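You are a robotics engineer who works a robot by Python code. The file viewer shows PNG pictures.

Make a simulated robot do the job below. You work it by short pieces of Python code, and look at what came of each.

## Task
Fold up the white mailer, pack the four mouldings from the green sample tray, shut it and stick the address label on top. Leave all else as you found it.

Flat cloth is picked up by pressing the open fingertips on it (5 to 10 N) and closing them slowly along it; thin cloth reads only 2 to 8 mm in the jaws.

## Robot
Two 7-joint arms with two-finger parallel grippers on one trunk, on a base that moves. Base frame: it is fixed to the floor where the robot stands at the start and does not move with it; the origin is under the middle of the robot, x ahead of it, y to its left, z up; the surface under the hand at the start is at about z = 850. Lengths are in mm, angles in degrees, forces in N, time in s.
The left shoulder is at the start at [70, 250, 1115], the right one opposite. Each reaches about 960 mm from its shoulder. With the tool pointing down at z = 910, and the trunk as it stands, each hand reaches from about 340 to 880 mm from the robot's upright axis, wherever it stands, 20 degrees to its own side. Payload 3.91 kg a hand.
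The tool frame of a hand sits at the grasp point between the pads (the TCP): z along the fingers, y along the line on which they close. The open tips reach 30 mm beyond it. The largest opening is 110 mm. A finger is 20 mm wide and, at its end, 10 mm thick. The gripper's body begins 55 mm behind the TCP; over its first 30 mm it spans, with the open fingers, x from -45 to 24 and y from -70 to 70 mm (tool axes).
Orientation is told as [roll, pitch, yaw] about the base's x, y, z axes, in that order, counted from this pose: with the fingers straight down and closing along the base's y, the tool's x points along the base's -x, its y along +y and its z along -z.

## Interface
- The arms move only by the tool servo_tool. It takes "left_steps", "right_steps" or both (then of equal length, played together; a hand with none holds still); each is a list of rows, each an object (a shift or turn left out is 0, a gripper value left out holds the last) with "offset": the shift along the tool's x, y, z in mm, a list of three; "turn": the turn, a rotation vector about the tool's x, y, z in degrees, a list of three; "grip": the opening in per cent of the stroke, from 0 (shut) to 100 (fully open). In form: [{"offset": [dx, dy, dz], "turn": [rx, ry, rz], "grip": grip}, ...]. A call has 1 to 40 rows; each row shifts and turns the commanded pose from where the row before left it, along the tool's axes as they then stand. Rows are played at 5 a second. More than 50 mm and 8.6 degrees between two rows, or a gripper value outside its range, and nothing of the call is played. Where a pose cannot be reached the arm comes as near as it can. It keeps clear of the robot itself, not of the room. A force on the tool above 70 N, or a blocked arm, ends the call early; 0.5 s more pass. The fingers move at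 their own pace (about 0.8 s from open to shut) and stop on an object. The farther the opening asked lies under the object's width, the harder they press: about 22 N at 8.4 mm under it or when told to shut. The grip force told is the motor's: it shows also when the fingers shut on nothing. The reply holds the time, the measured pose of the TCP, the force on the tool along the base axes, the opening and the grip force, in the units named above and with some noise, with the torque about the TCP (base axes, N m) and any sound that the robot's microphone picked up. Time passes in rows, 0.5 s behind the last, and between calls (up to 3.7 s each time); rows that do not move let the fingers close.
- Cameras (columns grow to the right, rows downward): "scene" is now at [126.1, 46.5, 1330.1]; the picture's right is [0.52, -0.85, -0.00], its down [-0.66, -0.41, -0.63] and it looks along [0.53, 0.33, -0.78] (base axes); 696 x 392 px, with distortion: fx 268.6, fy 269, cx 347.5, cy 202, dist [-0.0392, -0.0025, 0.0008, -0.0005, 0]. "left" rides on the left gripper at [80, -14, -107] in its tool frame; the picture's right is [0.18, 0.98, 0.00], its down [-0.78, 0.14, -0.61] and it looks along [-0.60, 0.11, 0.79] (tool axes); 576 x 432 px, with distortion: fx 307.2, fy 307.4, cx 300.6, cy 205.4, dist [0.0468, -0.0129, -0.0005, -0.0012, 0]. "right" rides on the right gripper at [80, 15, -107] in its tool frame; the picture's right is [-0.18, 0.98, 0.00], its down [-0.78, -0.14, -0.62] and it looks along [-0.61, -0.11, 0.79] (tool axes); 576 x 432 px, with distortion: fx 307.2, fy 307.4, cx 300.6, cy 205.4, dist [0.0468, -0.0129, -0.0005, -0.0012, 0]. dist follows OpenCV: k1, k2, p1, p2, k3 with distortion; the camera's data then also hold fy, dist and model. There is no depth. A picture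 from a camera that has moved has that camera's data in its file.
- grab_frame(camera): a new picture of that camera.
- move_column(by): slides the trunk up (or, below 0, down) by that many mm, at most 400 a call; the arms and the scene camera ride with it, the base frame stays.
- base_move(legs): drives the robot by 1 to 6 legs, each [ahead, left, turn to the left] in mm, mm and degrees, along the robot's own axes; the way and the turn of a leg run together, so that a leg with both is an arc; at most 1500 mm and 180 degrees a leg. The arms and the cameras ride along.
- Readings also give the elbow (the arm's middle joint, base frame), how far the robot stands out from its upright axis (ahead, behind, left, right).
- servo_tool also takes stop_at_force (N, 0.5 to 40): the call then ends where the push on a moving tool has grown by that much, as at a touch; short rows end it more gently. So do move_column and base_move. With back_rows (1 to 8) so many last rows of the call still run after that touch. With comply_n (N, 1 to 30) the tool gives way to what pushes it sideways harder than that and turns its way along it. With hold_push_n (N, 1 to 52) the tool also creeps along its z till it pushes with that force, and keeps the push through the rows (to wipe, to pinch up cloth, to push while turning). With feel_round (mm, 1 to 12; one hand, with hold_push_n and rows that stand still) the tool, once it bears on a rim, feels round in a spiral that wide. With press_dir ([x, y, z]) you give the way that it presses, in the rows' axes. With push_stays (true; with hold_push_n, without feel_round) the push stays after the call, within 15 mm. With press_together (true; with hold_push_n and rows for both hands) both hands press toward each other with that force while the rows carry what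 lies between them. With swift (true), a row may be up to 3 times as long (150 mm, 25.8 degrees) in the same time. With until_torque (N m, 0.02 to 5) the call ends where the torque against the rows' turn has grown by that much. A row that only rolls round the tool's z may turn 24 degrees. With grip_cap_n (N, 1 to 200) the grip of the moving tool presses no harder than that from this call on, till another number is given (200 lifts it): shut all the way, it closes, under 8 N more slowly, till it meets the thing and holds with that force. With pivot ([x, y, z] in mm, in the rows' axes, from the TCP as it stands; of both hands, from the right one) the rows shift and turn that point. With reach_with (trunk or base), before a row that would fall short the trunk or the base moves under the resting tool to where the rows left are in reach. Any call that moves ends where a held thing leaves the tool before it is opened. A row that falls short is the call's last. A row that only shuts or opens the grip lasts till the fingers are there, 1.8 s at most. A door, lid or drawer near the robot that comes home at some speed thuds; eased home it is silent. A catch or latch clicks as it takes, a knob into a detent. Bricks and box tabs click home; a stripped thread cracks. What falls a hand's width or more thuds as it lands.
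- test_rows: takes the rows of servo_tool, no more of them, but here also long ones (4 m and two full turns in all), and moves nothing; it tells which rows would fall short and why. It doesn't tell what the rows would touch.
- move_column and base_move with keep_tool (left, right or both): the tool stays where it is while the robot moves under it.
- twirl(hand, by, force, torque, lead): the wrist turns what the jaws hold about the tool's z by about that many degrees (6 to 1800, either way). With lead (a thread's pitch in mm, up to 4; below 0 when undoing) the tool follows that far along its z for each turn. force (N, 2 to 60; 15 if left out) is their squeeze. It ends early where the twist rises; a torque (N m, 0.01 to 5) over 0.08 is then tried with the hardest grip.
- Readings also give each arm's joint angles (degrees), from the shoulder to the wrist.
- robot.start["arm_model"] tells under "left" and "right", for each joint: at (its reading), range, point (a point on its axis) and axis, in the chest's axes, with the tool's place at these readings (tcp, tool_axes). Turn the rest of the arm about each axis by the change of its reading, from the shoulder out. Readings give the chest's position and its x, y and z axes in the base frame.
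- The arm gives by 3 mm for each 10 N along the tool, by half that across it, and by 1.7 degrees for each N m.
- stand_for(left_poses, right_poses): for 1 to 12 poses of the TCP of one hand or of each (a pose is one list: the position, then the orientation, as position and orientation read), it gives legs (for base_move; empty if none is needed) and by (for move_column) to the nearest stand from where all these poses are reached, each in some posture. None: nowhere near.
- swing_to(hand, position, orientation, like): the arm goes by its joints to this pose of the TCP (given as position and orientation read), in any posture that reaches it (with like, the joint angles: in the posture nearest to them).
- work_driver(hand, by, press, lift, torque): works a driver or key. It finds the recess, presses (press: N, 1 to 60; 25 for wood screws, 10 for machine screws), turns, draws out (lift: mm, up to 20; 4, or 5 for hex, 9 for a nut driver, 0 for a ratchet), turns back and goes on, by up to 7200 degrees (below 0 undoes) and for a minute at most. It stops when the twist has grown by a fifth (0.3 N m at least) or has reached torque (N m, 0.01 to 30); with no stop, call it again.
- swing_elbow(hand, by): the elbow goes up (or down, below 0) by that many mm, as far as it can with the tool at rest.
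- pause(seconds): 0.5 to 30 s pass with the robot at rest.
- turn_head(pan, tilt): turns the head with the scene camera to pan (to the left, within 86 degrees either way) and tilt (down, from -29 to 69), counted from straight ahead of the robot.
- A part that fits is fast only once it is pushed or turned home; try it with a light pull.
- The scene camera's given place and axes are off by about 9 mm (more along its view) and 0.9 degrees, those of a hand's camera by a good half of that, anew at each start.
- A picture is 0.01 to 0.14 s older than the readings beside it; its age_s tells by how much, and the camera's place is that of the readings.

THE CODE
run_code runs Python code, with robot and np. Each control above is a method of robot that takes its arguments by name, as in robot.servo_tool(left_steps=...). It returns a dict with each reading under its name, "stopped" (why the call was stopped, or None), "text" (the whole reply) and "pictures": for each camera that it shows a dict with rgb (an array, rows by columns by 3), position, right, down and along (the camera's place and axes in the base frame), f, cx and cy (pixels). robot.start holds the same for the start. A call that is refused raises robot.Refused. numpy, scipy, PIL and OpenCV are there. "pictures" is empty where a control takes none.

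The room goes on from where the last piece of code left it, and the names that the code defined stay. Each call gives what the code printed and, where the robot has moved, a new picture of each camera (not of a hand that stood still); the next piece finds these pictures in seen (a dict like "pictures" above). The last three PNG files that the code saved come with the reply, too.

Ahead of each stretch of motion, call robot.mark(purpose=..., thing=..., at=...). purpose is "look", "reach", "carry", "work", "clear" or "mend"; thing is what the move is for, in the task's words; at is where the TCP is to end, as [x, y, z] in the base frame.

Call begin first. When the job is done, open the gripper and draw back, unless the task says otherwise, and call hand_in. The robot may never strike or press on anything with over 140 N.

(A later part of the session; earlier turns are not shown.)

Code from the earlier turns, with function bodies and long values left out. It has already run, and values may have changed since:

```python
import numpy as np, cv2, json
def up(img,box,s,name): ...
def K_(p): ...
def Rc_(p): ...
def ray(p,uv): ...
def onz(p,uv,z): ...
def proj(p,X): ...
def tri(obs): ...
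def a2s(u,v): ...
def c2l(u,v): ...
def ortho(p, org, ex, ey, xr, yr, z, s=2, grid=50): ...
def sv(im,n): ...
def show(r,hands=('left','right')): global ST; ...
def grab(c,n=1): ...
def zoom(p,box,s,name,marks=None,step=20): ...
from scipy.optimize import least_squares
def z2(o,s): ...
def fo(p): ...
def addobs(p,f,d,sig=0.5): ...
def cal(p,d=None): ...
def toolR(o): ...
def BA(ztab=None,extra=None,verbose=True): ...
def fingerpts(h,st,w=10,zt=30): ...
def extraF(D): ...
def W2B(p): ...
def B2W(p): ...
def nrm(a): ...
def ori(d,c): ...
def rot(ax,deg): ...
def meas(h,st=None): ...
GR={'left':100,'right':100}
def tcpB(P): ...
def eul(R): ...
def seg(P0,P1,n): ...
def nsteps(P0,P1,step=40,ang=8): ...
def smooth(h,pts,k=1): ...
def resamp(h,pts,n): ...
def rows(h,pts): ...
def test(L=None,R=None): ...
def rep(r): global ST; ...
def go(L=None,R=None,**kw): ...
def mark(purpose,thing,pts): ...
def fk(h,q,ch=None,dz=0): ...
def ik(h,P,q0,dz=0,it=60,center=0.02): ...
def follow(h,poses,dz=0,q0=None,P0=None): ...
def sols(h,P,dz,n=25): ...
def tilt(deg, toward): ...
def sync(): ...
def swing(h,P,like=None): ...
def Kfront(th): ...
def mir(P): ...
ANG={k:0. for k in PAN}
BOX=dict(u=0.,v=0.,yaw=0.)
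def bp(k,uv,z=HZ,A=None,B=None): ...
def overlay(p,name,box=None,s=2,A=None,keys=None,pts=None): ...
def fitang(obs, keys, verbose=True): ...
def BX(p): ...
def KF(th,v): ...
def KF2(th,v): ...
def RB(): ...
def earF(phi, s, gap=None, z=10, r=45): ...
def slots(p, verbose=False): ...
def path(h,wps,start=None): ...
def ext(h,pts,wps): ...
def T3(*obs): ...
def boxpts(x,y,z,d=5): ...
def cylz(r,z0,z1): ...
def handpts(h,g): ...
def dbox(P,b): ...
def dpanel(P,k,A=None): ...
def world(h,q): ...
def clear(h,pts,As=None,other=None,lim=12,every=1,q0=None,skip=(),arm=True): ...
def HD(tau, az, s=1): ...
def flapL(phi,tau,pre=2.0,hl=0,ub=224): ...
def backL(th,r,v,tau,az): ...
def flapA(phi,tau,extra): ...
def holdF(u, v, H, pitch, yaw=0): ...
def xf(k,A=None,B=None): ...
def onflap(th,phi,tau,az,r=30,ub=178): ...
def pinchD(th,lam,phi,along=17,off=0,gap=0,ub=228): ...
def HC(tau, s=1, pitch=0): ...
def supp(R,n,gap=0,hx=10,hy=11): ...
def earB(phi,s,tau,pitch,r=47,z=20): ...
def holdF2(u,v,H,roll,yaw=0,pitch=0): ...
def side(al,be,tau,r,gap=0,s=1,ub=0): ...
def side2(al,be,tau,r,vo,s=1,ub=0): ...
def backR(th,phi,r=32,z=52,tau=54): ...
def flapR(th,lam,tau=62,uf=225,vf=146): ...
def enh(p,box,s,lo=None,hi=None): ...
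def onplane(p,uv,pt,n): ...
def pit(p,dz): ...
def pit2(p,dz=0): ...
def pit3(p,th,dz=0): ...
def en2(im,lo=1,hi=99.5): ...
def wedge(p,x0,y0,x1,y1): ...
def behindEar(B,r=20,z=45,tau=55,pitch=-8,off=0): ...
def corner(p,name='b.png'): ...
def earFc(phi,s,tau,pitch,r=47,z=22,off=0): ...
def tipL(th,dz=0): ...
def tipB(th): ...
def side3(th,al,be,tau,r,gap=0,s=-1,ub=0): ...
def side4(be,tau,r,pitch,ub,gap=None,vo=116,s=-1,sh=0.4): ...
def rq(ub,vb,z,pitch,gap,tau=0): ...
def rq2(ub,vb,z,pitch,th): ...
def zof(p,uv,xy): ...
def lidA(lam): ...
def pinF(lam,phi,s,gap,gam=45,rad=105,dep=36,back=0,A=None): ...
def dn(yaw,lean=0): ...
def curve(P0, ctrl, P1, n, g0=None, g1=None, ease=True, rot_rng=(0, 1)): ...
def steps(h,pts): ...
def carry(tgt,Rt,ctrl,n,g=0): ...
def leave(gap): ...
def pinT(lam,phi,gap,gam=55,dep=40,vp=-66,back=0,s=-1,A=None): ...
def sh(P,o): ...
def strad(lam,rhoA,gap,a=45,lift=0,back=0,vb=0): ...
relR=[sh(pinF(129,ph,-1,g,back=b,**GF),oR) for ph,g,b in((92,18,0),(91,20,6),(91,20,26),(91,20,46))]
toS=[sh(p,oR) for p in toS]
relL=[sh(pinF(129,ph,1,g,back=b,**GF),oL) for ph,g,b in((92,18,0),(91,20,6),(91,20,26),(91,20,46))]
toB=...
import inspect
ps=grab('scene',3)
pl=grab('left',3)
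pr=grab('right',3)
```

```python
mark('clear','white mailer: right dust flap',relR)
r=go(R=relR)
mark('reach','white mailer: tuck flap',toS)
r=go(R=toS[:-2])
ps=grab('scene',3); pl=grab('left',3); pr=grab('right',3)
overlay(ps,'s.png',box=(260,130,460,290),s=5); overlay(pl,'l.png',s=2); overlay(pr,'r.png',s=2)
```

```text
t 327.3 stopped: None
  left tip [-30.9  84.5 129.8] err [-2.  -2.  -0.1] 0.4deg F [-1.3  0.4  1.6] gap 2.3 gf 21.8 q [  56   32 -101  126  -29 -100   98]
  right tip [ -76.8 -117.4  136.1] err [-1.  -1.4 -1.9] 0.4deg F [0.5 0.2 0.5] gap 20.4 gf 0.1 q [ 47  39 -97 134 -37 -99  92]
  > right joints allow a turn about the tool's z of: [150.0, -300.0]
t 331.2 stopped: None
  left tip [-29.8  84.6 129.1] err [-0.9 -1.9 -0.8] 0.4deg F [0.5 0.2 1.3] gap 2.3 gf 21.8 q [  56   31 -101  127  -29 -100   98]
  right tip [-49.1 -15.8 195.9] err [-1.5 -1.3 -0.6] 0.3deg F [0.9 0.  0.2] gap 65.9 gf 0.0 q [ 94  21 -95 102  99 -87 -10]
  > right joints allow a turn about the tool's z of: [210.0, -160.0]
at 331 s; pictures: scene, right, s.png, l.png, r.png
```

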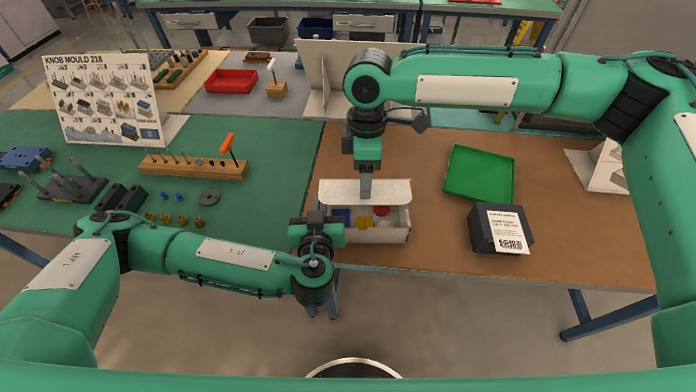

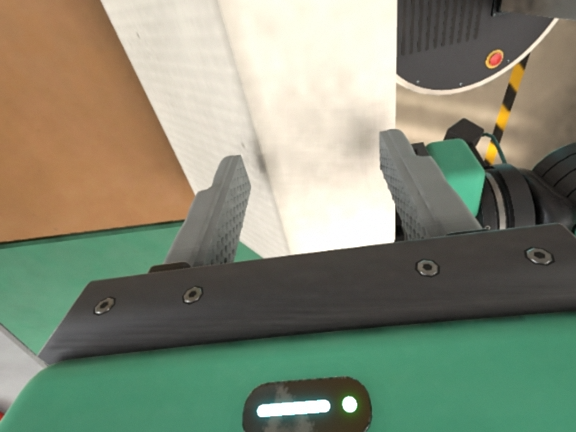

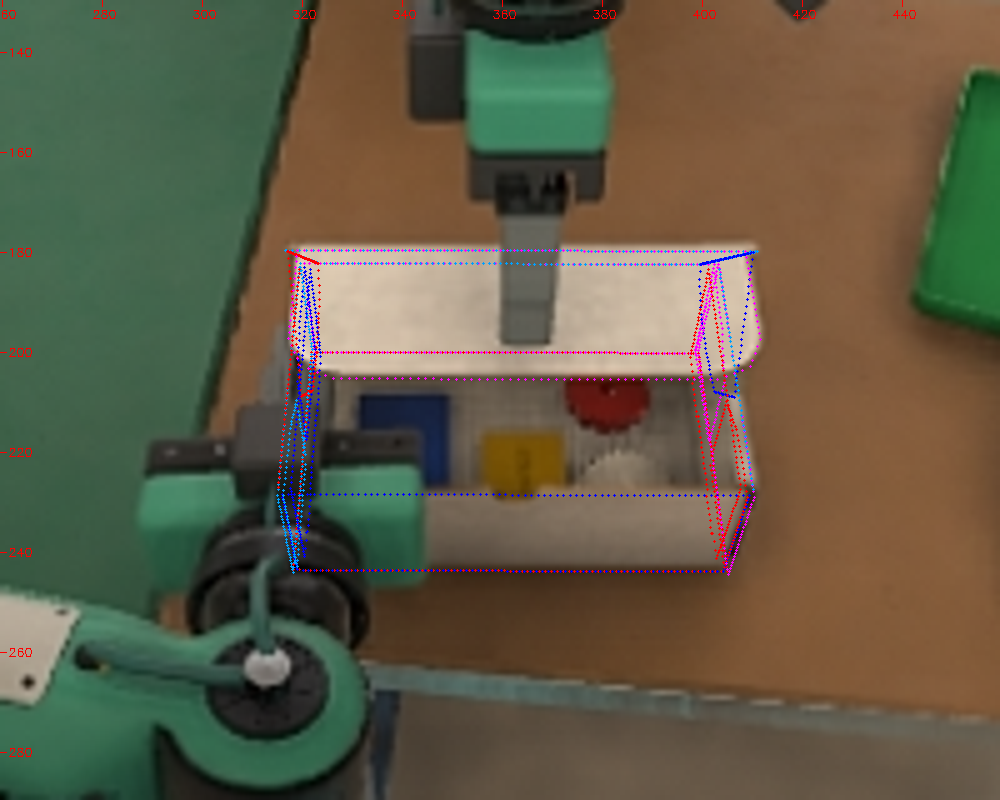

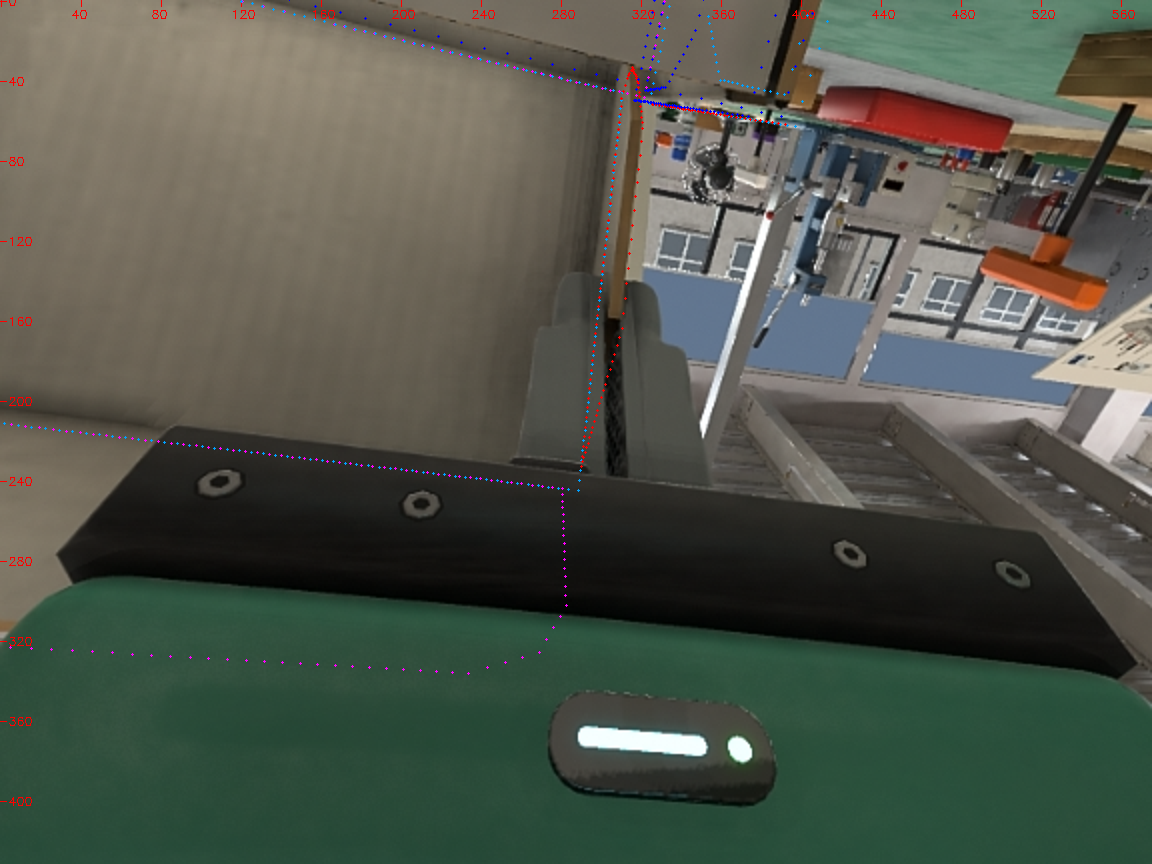

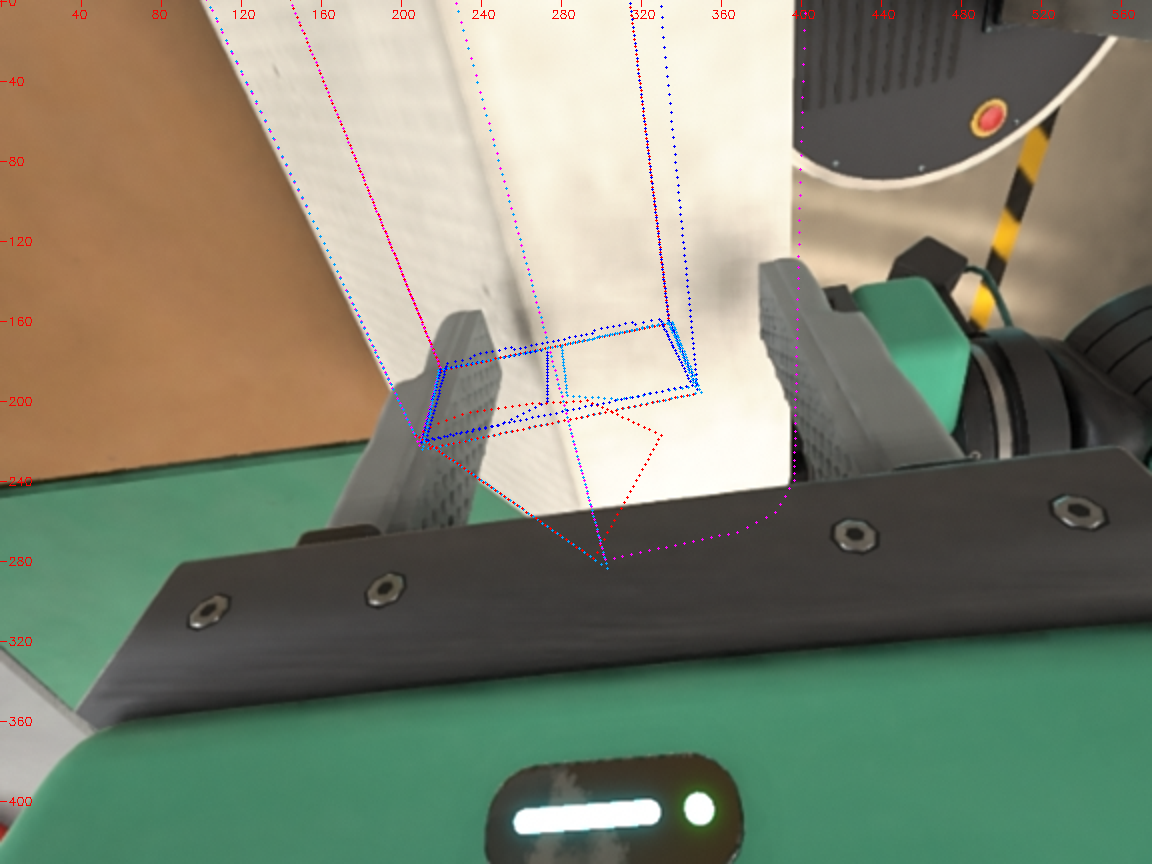

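```python
ANG['lid']=128.3-ANG['B']
Ps=[strad(128.3,127,66,lift=1,back=5),strad(128.3,127,66,lift=1)]
r=go(R=Ps)
steps('left',relL+toB)
clear('left',relL+toB,every=3)
pr=grab('right',3); overlay(pr,'r.png',s=2)
```

```text
t 332.1 stopped: None
  left tip [-29.9  84.5 129. ] err [-1.1 -2.  -0.9] 0.5deg F [0.4 0.3 0.9] gap 2.3 gf 21.9 q [  56   31 -101  127  -29 -100   98]
  right tip [-48.7 -15.5 181.8] err [ 0.1 -0.3  0.4] 0.4deg F [0.6 0.3 0.5] gap 65.9 gf 0.1 q [ 93  21 -95 102  98 -86 -10]
  > right joints allow a turn about the tool's z of: [210.0, -160.0]
left 24 max step 24.4 mm 7.6 deg
0 [-28.  88. 130.] q[  56   33 -101  126  -29  -98   98] m17 e0 
3 [-74.  88. 139.] q[  52   33 -101  132  -34 -103   93] m12 e0 
6 [-39. 139. 139.] q[ 59  50 -98 136 -17 -77  90] m8 e0 
9 [ 20. 143. 134.] q[  75   56 -100  126   16  -46   70] m18 e0 
12 [ 68. 117. 121.] q[  95   45 -117  109   68  -28   28] m30 e0 
15 [ 96.  78. 105.] q[  92   34 -110   87  113  -45  -20] m37 e0 
18 [105.  35.  88.] q[  85   18 -104   62  123  -73  -41] m41 e0 
21 [94. -3. 72.] q[  81    3 -102   40  123  -91  -53] m24 e0 
23 [ 72. -15.  56.] q[  80    5 -101   46  121  -88  -49] m27 e0 fing-B 2
at 332 s; pictures: scene, right, r.png
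```

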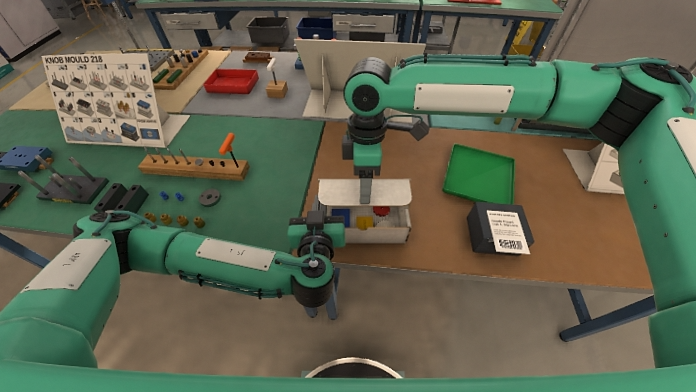

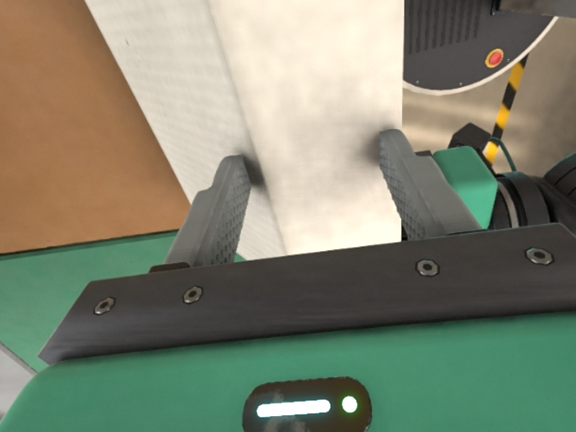

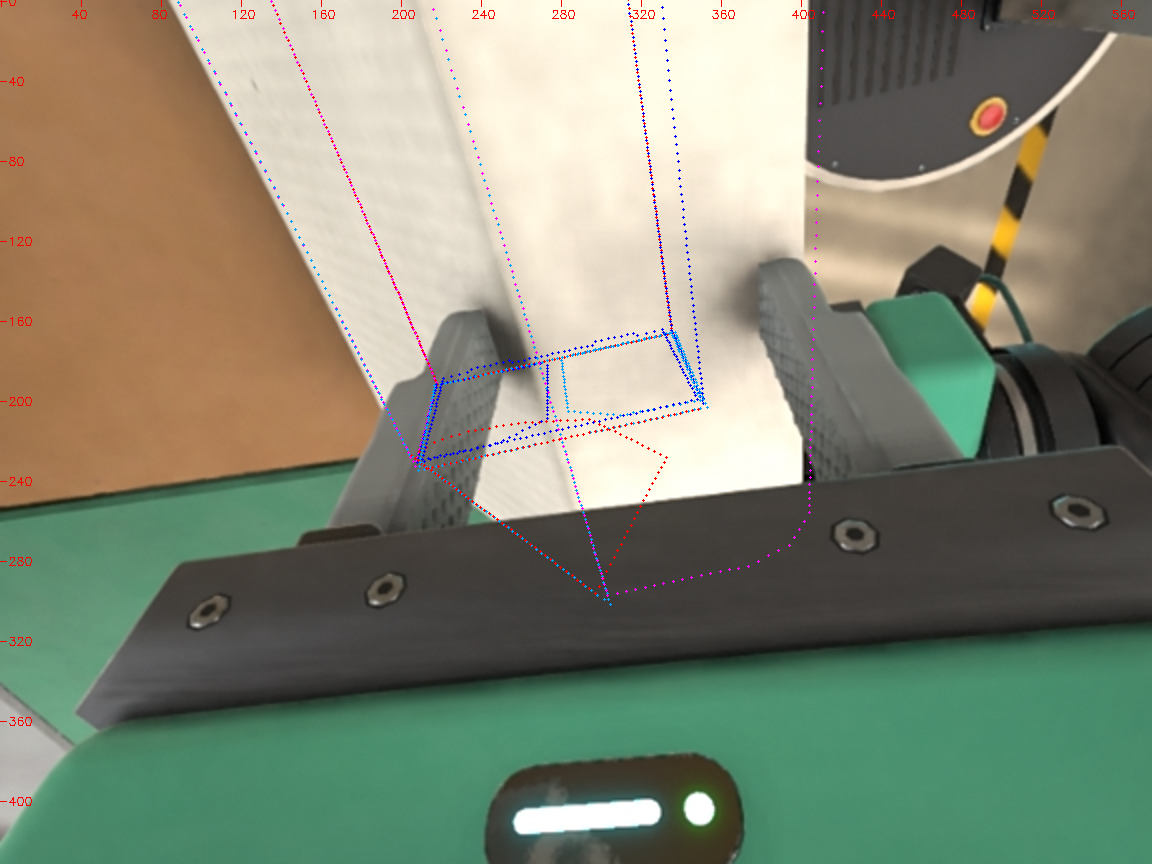

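```python
mark('clear','white mailer: left dust flap',relL)
r=go(L=relL)
mark('reach','white mailer: back wall (to steady it)',toB)
r=go(L=toB[:-2])
ps=grab('scene',3); pl=grab('left',3); pr=grab('right',3)
overlay(ps,'s.png',box=(260,130,460,290),s=5); overlay(pl,'l.png',s=2); overlay(pr,'r.png',s=2)
```

```text
t 334.0 stopped: None
  left tip [-73.4  87.8 138.9] err [ 0.1 -0.6  0.2] 0.3deg F [ 0.1 -0.3  0.9] gap 20.1 gf 0.0 q [  53   32 -103  132  -33 -104   95]
  right tip [-48.4 -15.5 182.1] err [ 0.4 -0.3  0.7] 0.5deg F [ 0.9 -0.   0.1] gap 66.1 gf 0.6 q [ 93  21 -96 102  98 -86 -10]
  > left joints allow a turn about the tool's z of: [290.0, -140.0]
t 338.8 stopped: None
  left tip [93.7 -4.5 69.9] err [-0.5 -2.  -2.1] 0.4deg F [0.5 0.1 0.4] gap 0.0 gf 17.0 q [  84    3 -109   42  129  -88  -53]
  right tip [-48.6 -16.1 182.1] err [ 0.2 -0.9  0.7] 0.4deg F [0.8 0.2 1.3] gap 66.2 gf 0.4 q [ 93  21 -96 102  98 -86 -10]
  > left joints allow a turn about the tool's z of: [120.0, -230.0]
at 339 s; pictures: scene, left, s.png, l.png, r.png
```

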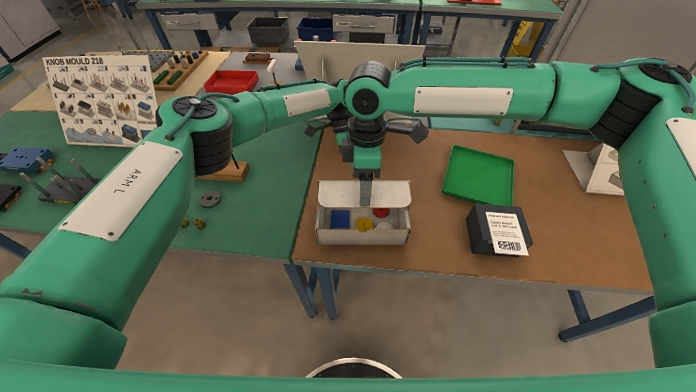

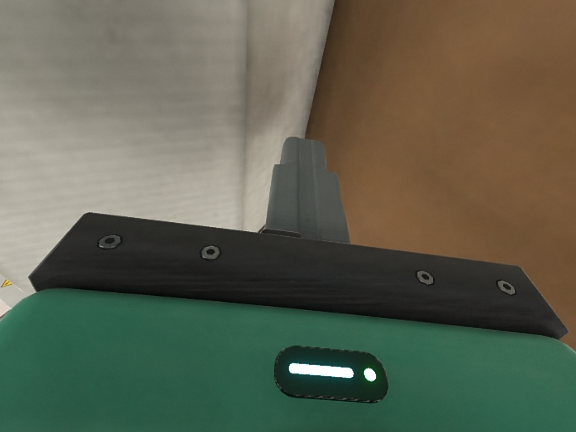

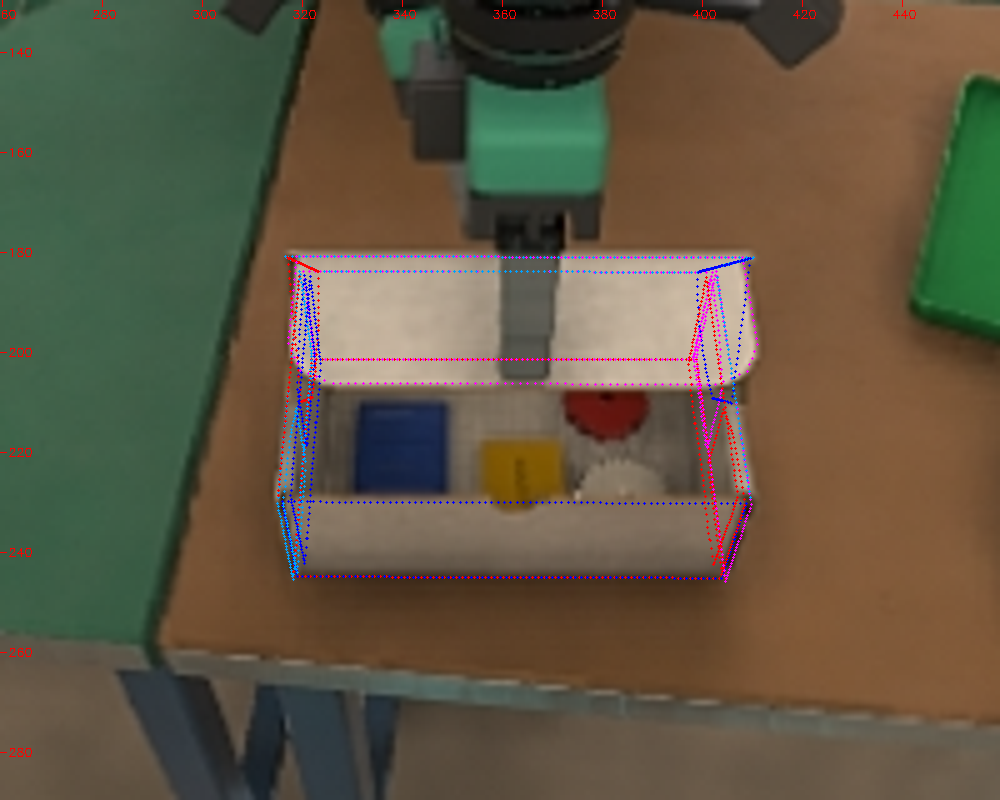

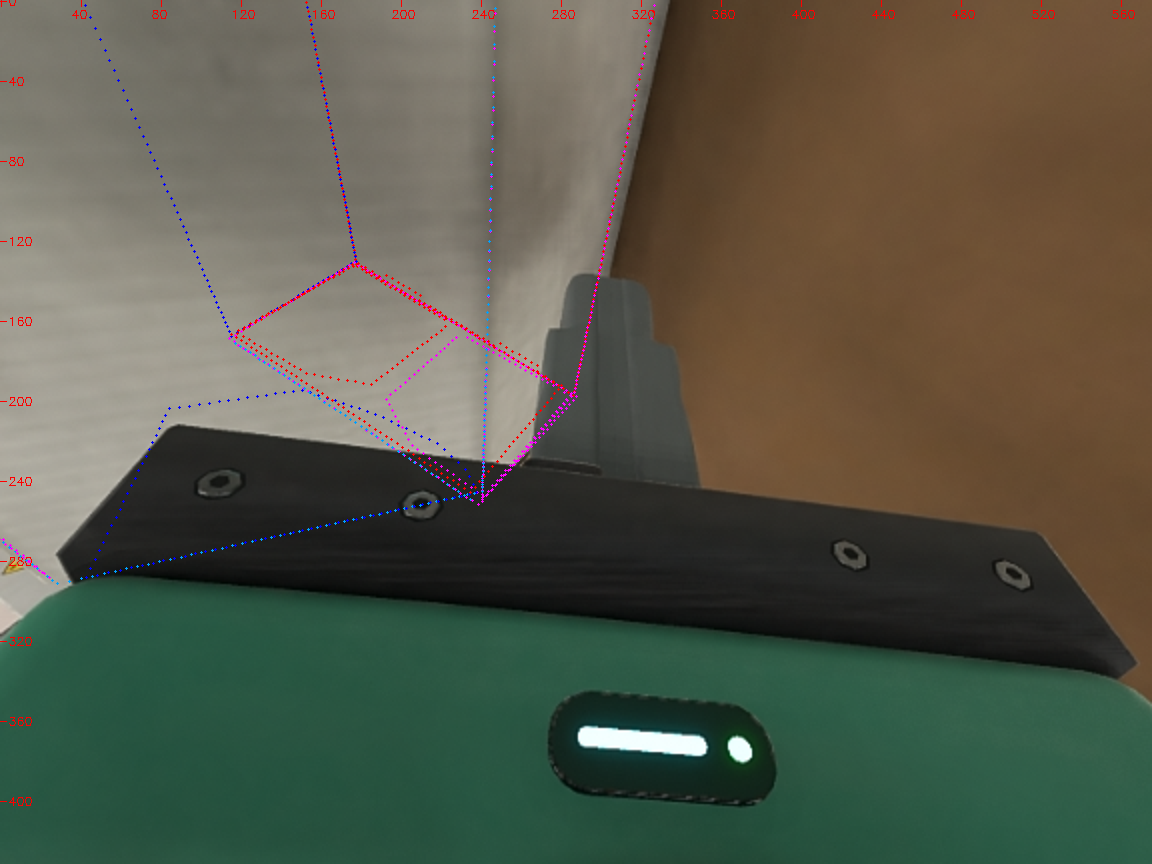

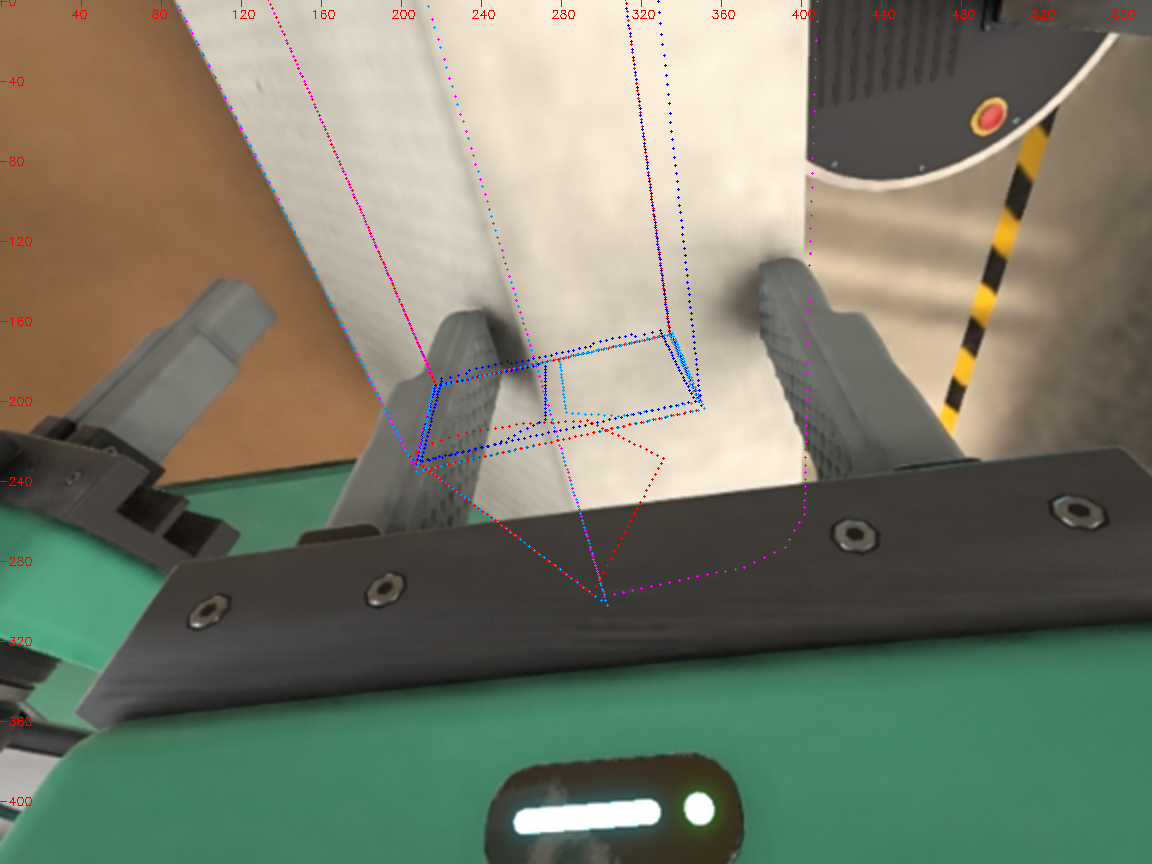

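```python
def tuckang(rhoA,gap,a=45,lift=0):
    rB=rhoA+gap*np.cos(np.radians(a))-139.8;nB=gap*np.sin(np.radians(a))-lift-1.5
    return np.degrees(np.arctan2(nB,rB)+np.arcsin(1.5/np.hypot(rB,nB))),np.hypot(rB,nB)
seq=[(125,62),(118,58.5),(111,55),(106,51),(101,47.5)]
for s_ in seq: print(s_,np.round(tuckang(*s_),1))
r=go(L=[sh(p,np.array([-.5,-1.5,-1.5])) for p in toB[-2:]])
mark('work','white mailer: tuck flap',[strad(128.3,*seq[-1])])
r=go(R=[strad(128.3,*s_) for s_ in seq[:3]])
ps=grab('scene',3); pr=grab('right',3)
A_=dict(ANG,tuck=tuckang(*seq[2])[0])
overlay(ps,'s.png',box=(260,130,460,290),s=5,A=A_,keys=['lid','tuck','F']); overlay(pr,'r.png',s=2,A=A_,keys=['lid','tuck','F'])
```

```text
(125, 62) [57.2 51.3]
(118, 58.5) [65.8 44.4]
(111, 55) [77.1 38.7]
(106, 51) [88.7 34.6]
(101, 47.5) [101.9  32.5]
t 339.6 stopped: None
  left tip [ 72.1 -16.3  56.6] err [-0.6 -3.3 -0.9] 0.4deg F [ 0.4 -0.3 -0.1] gap 0.0 gf 17.2 q [  83    4 -109   48  128  -84  -50]
  right tip [-48.5 -16.2 182.1] err [ 0.4 -0.9  0.7] 0.4deg F [0.8 0.  0.6] gap 66.1 gf 0.4 q [ 93  21 -96 102  98 -86 -10]
  > left joints allow a turn about the tool's z of: [120.0, -230.0]
t 340.4 stopped: None
  left tip [ 71.9 -16.3  56.4] err [-0.8 -3.3 -1.1] 0.4deg F [-0.5 -0.6 -1. ] gap 0.0 gf 17.7 q [  83    4 -109   48  128  -84  -50]
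  right tip [-34.7 -15.5 170.5] err [-0.5 -0.1  2.9] 0.2deg F [-1.7 -0.6  2.8] gap 54.9 gf 0.6 q [ 92  21 -96  99  97 -86 -13]
  > right joints allow a turn about the tool's z of: [210.0, -160.0]
at 340 s; pictures: scene, right, left, s.png, r.png
```

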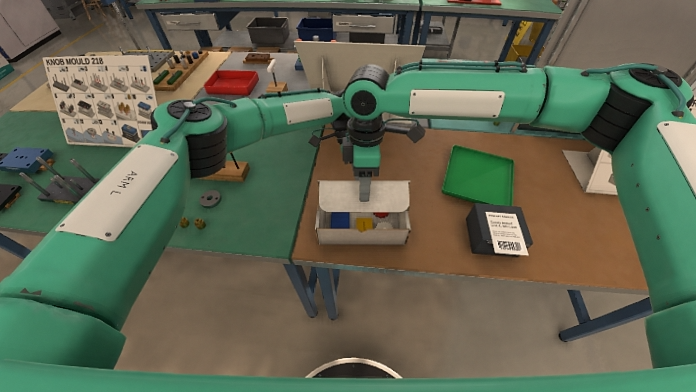

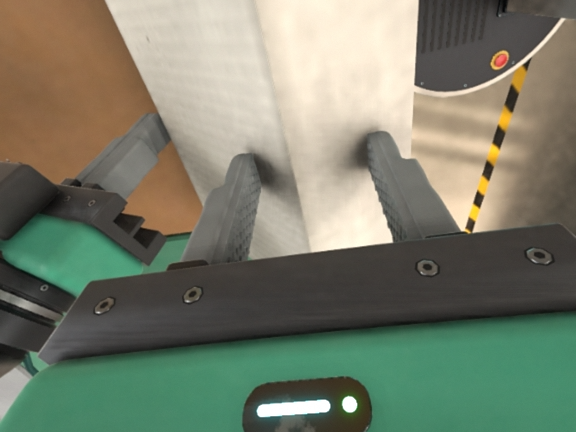

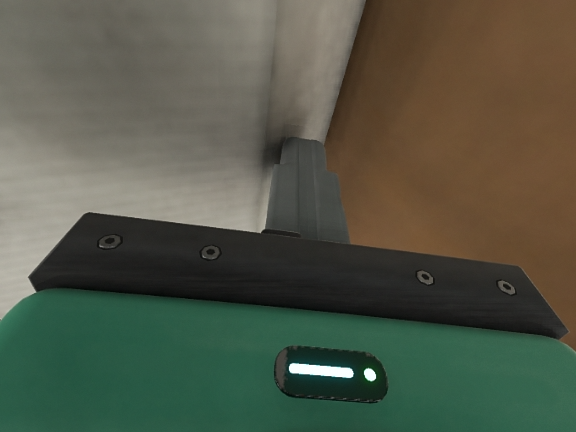

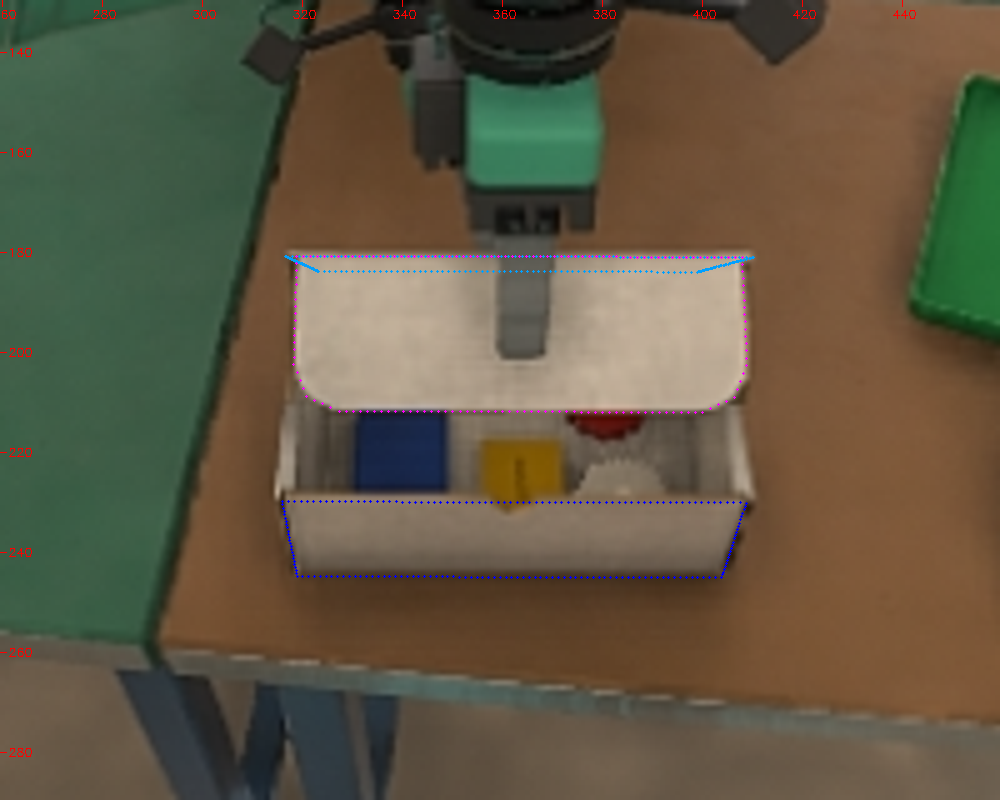

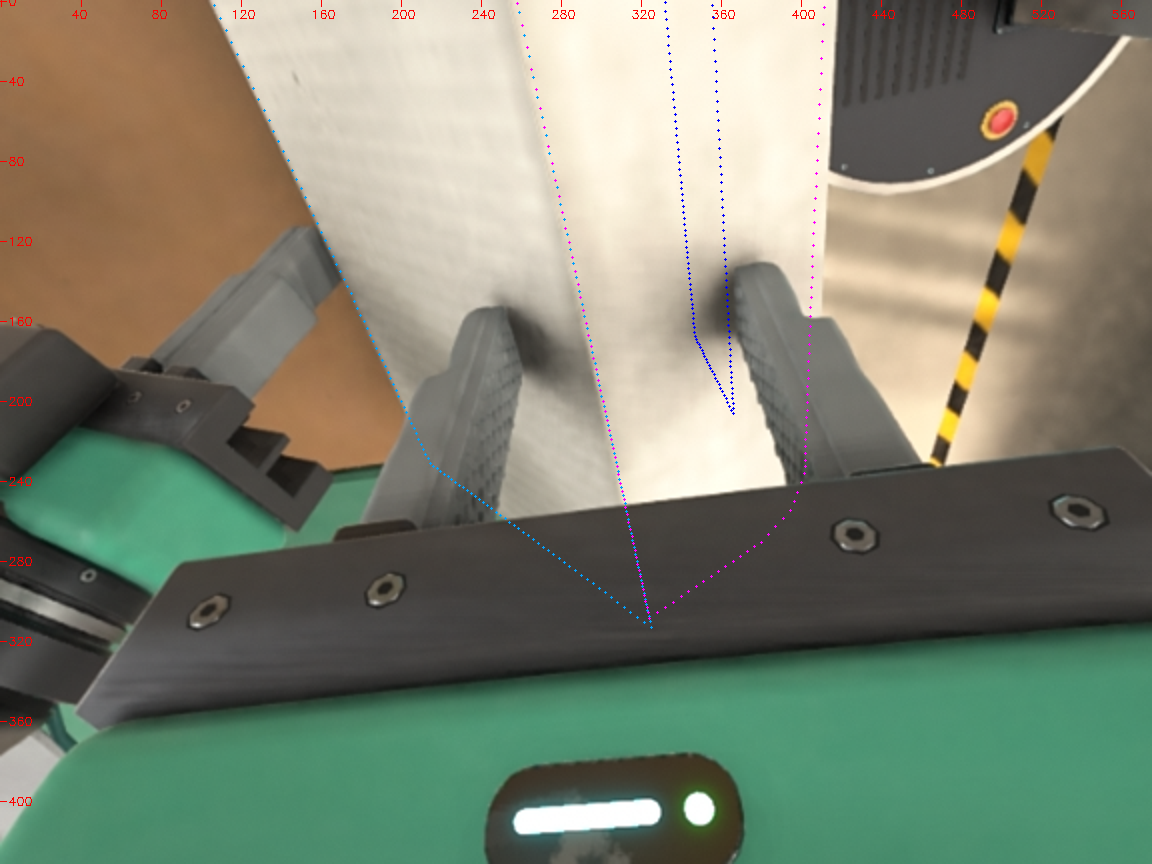

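```python
seq2=[(106,51),(101,47.5),(96,47.5)]
for s_ in seq2: print(s_,np.round(tuckang(*s_),1))
r=go(R=[strad(128.3,*s_) for s_ in seq2])
ps=grab('scene',3); pr=grab('right',3); pl=grab('left',3)
A_=dict(ANG,tuck=tuckang(*seq2[-1])[0])
overlay(ps,'s.png',box=(290,150,430,270),s=8,A=A_,keys=['lid','tuck','F']); overlay(pr,'r.png',s=2,A=A_,keys=['lid','tuck','F']); overlay(pl,'l.png',s=2,A=A_,keys=['lid','tuck','B'])
```

```text
(106, 51) [88.7 34.6]
(101, 47.5) [101.9  32.5]
(96, 47.5) [110.2  33.7]
t 341.3 stopped: None
  left tip [ 71.7 -16.3  56.5] err [-1.  -3.2 -1. ] 0.4deg F [ 1.   0.1 -0.3] gap 0.0 gf 17.0 q [  83    4 -109   48  128  -84  -50]
  right tip [-22.8 -14.2 157.1] err [-1.6  1.3  1.8] 0.7deg F [-3.5  0.7  4. ] gap 48.7 gf 1.5 q [ 90  20 -97  96  97 -85 -14]
  > right joints allow a turn about the tool's z of: [190.0, -150.0]
at 341 s; pictures: scene, right, s.png, r.png, l.png
```

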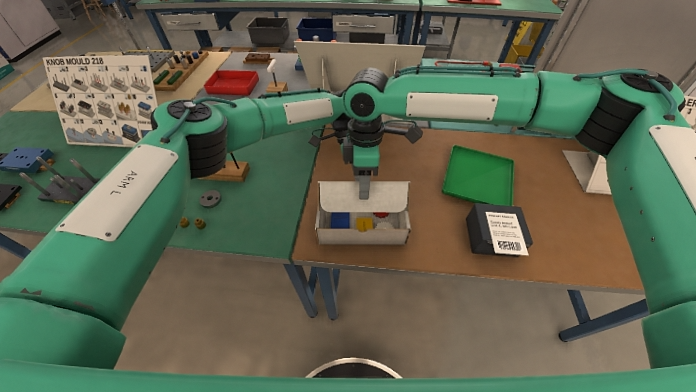

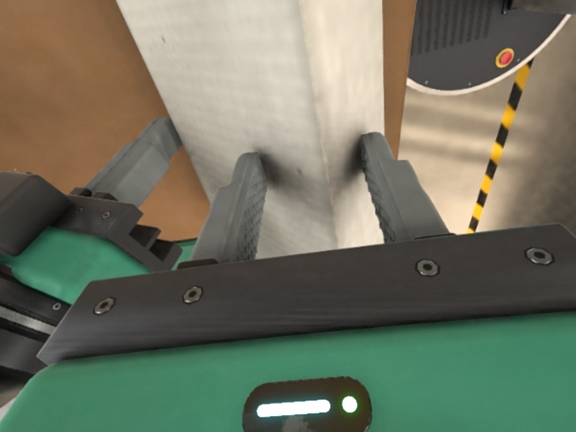

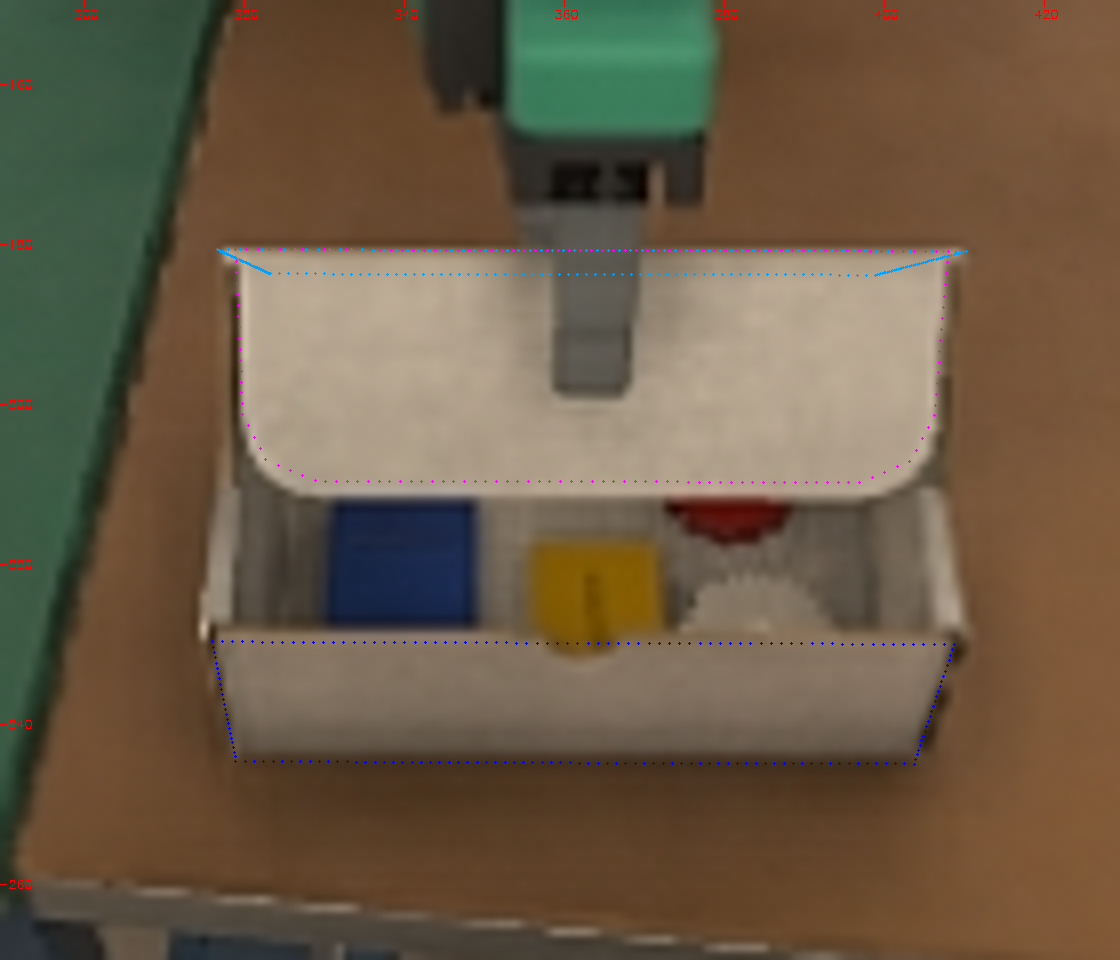

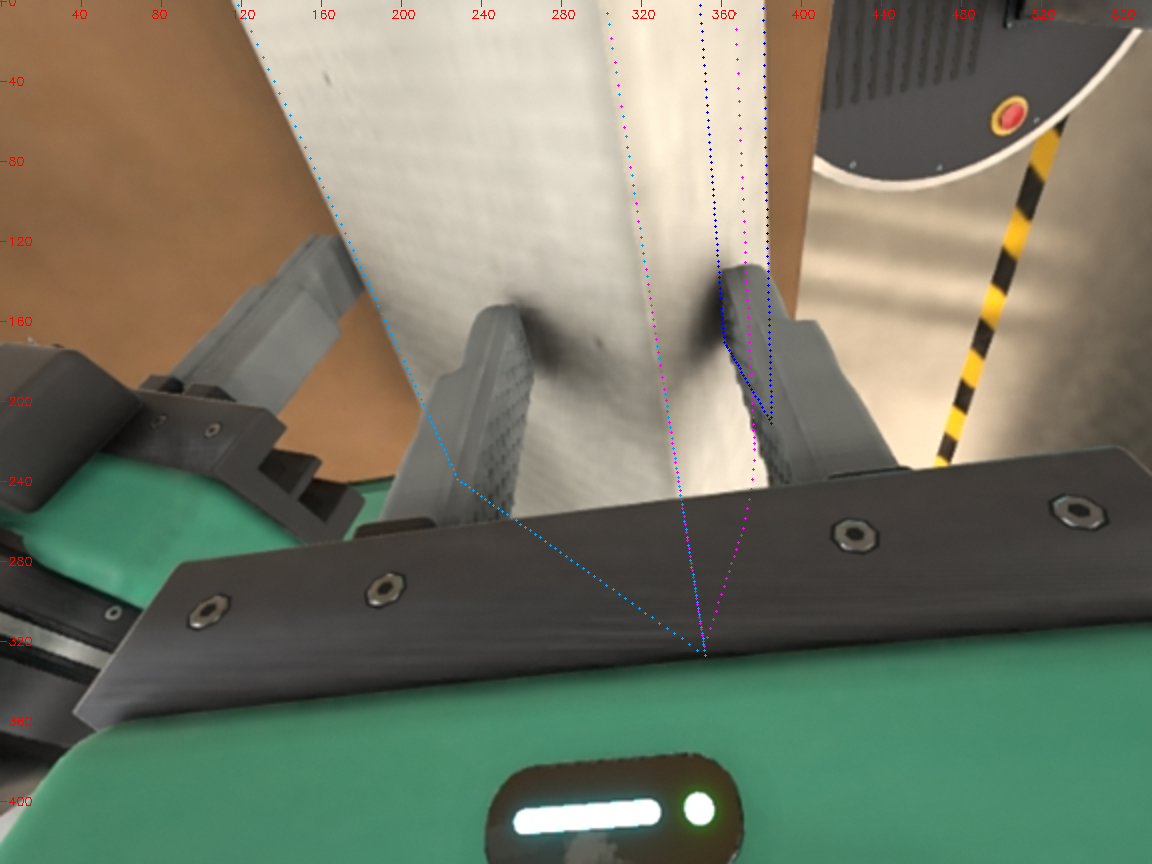

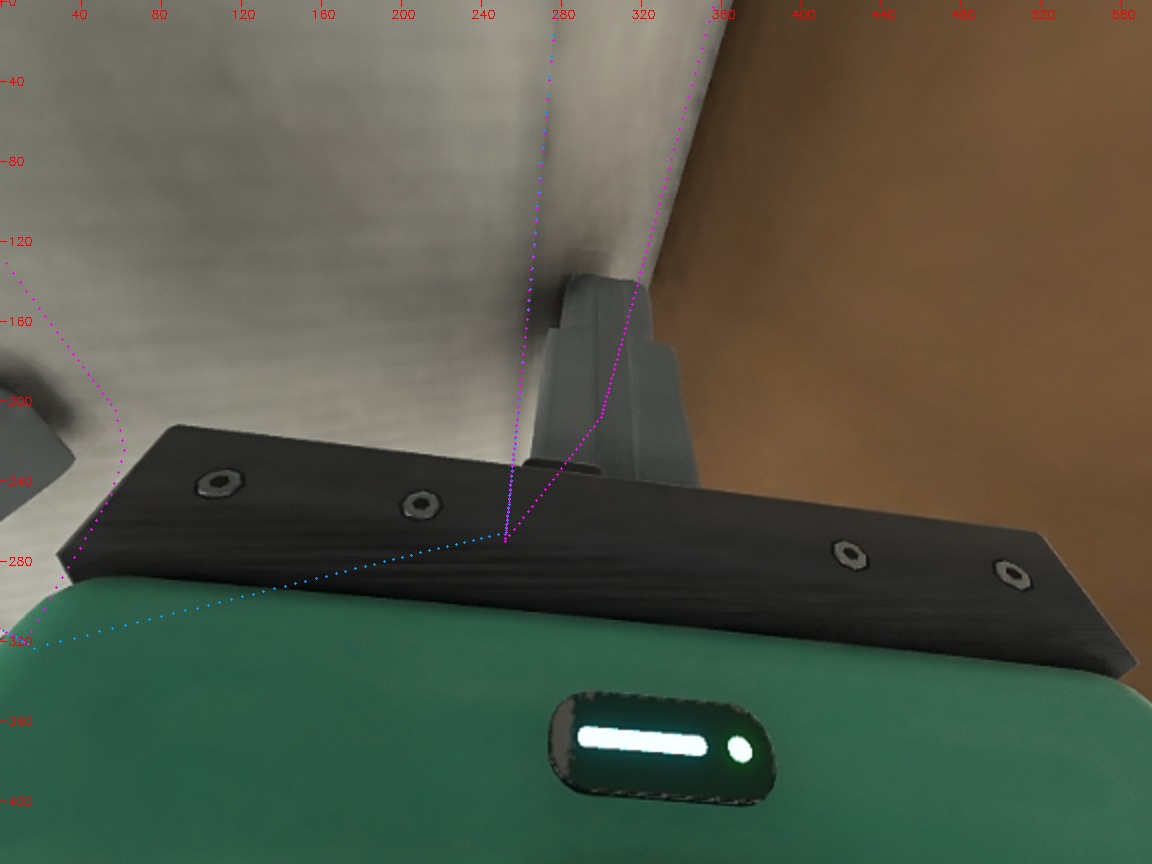

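```python
pr=grab('right',6); ps=grab('scene',6)
im=zoom(pr,(280,0,420,180),6,None,step=20); sv(im,'r.png')
g=pr['rgb'].astype(float)
for row in (10,40,70,100): print(row,[int(x) for x in g[row-2:row+3,355:392].mean((0,2))])
g=ps['rgb'].astype(float)
for col in (332,350,378,392): print(col,[int(x) for x in g[176:215,col-2:col+3].mean((1,2))])
```

```text
10 [218, 218, 218, 216, 215, 214, 213, 212, 213, 213, 213, 213, 213, 213, 212, 213, 212, 212, 211, 211, 211, 211, 209, 207, 205, 207, 202, 142, 101, 97, 99, 99, 100, 100, 101, 101, 102]
40 [221, 221, 221, 220, 220, 220, 220, 219, 219, 219, 220, 220, 220, 219, 217, 217, 216, 216, 217, 217, 217, 218, 217, 215, 213, 212, 211, 181, 118, 98, 101, 102, 103, 102, 102, 103, 104]
70 [219, 218, 217, 218, 218, 219, 218, 218, 216, 215, 214, 215, 215, 215, 216, 217, 219, 219, 218, 216, 214, 211, 209, 207, 208, 208, 211, 207, 138, 101, 103, 104, 102, 102, 102, 103, 103]
100 [220, 221, 220, 219, 219, 219, 219, 220, 220, 219, 220, 220, 219, 217, 215, 216, 217, 217, 217, 215, 212, 211, 211, 210, 209, 210, 213, 213, 189, 115, 96, 100, 100, 100, 100, 101, 101]
332 [76, 76, 76, 75, 69, 123, 154, 159, 161, 163, 165, 166, 165, 164, 164, 165, 163, 161, 162, 165, 164, 162, 161, 160, 159, 160, 158, 156, 157, 158, 158, 157, 156, 154, 158, 157, 76, 42, 47]
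350 [72, 73, 72, 71, 65, 114, 143, 149, 151, 154, 155, 153, 153, 153, 155, 154, 157, 159, 159, 158, 160, 159, 158, 158, 157, 157, 156, 155, 154, 153, 153, 153, 154, 155, 158, 158, 100, 81, 82]
378 [75, 77, 77, 75, 70, 113, 138, 140, 146, 153, 155, 153, 151, 151, 152, 152, 156, 163, 160, 160, 161, 162, 163, 164, 161, 157, 159, 159, 161, 163, 159, 158, 157, 156, 161, 161, 75, 32, 39]
392 [78, 78, 79, 78, 73, 122, 153, 157, 161, 167, 166, 163, 163, 164, 165, 167, 167, 167, 166, 164, 164, 165, 165, 164, 163, 162, 161, 160, 158, 157, 156, 156, 157, 157, 159, 159, 108, 65, 76]
at 341 s; pictures: r.png
```

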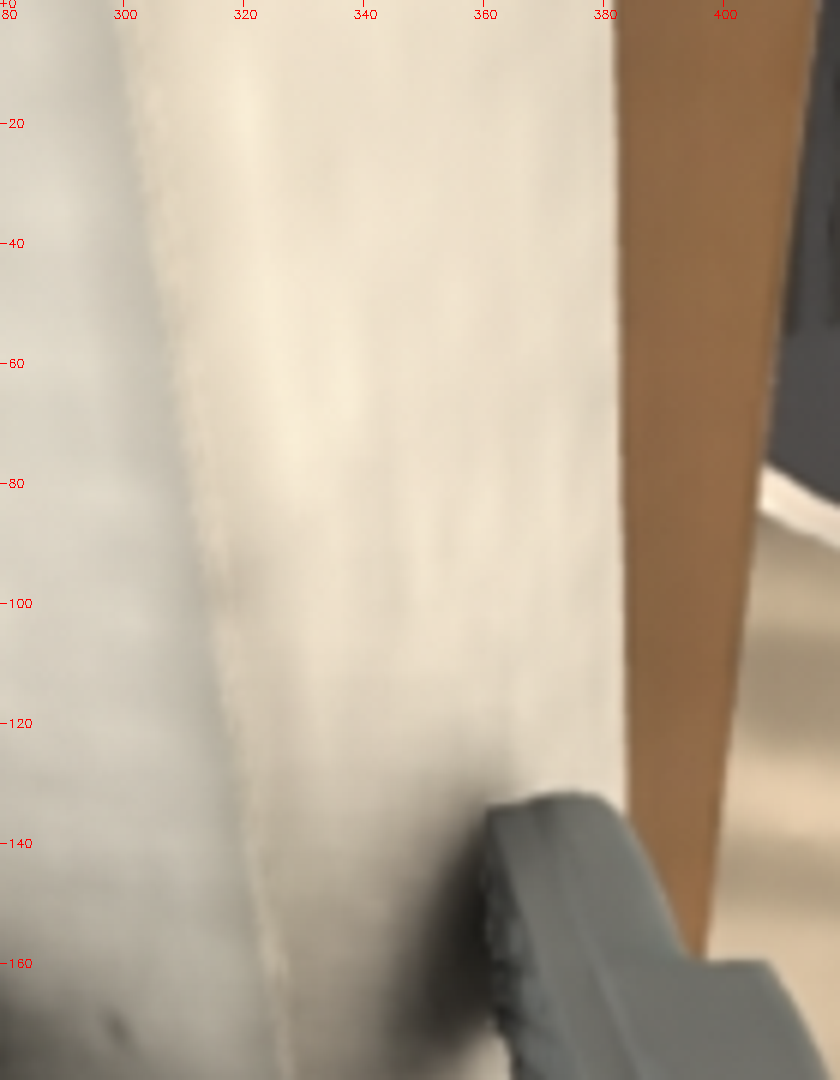

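```python
def lineres(p,k,u_,z,px,A,B=None):
    Q=proj(cal(p),W2B(bp(k,[(u_,v) for v in np.linspace(-60,60,25)],z,A,B)))
    px=np.array(px,float);i=np.argmin(np.linalg.norm(Q-px,axis=1));i=min(max(i,1),23);t=nrm(Q[i+1]-Q[i-1]);d=px-Q[i];return d[0]*t[1]-d[1]*t[0]
def f(x):
    A=dict(ANG,lid=x[0]-ANG['B'],tuck=x[1])
    return [lineres(pr,'tuck',355.5,0,(382.4,40),A),lineres(pr,'tuck',355.5,0,(383.6,100),A),lineres(pr,'lid',287,0,(314,100),A),lineres(pr,'lid',287,0,(324,160),A),
      2*lineres(ps,'tuck',355.5,1.5,(350,211.6),A),2*lineres(ps,'lid',286.5,0,(350,180.8),A)]
s=least_squares(f,[128,105]);print(s.x,s.fun.round(1))
s=least_squares(lambda x:f(x)[:4],[128,105]);print(s.x,s.fun.round(1))
A_=dict(ANG,lid=s.x[0]-88,tuck=s.x[1]);h=bp('lid',(146.7,0),A=A_);t=bp('tuck',(355.5,0),0,A=A_);fw=bp('F',(-147.3,0),3)
print('tip radius',np.linalg.norm(t-h),'wall',np.linalg.norm(fw-h),h,t,fw)
```

```text
[128.2 105.6] [-0.3 -0.  -1.1 -0.4  2.4  1.5]
[128.  105.7] [-0.1  0.1 -0.2  0.3]
tip radius 139.46088006557085 wall 144.3228318377659 [ 60.8 -16.4  76.5] [-67.2 -15.  131.8] [-83.5 -14.9  77.1]
at 341 s; pictures: none, as the robot has not moved
```

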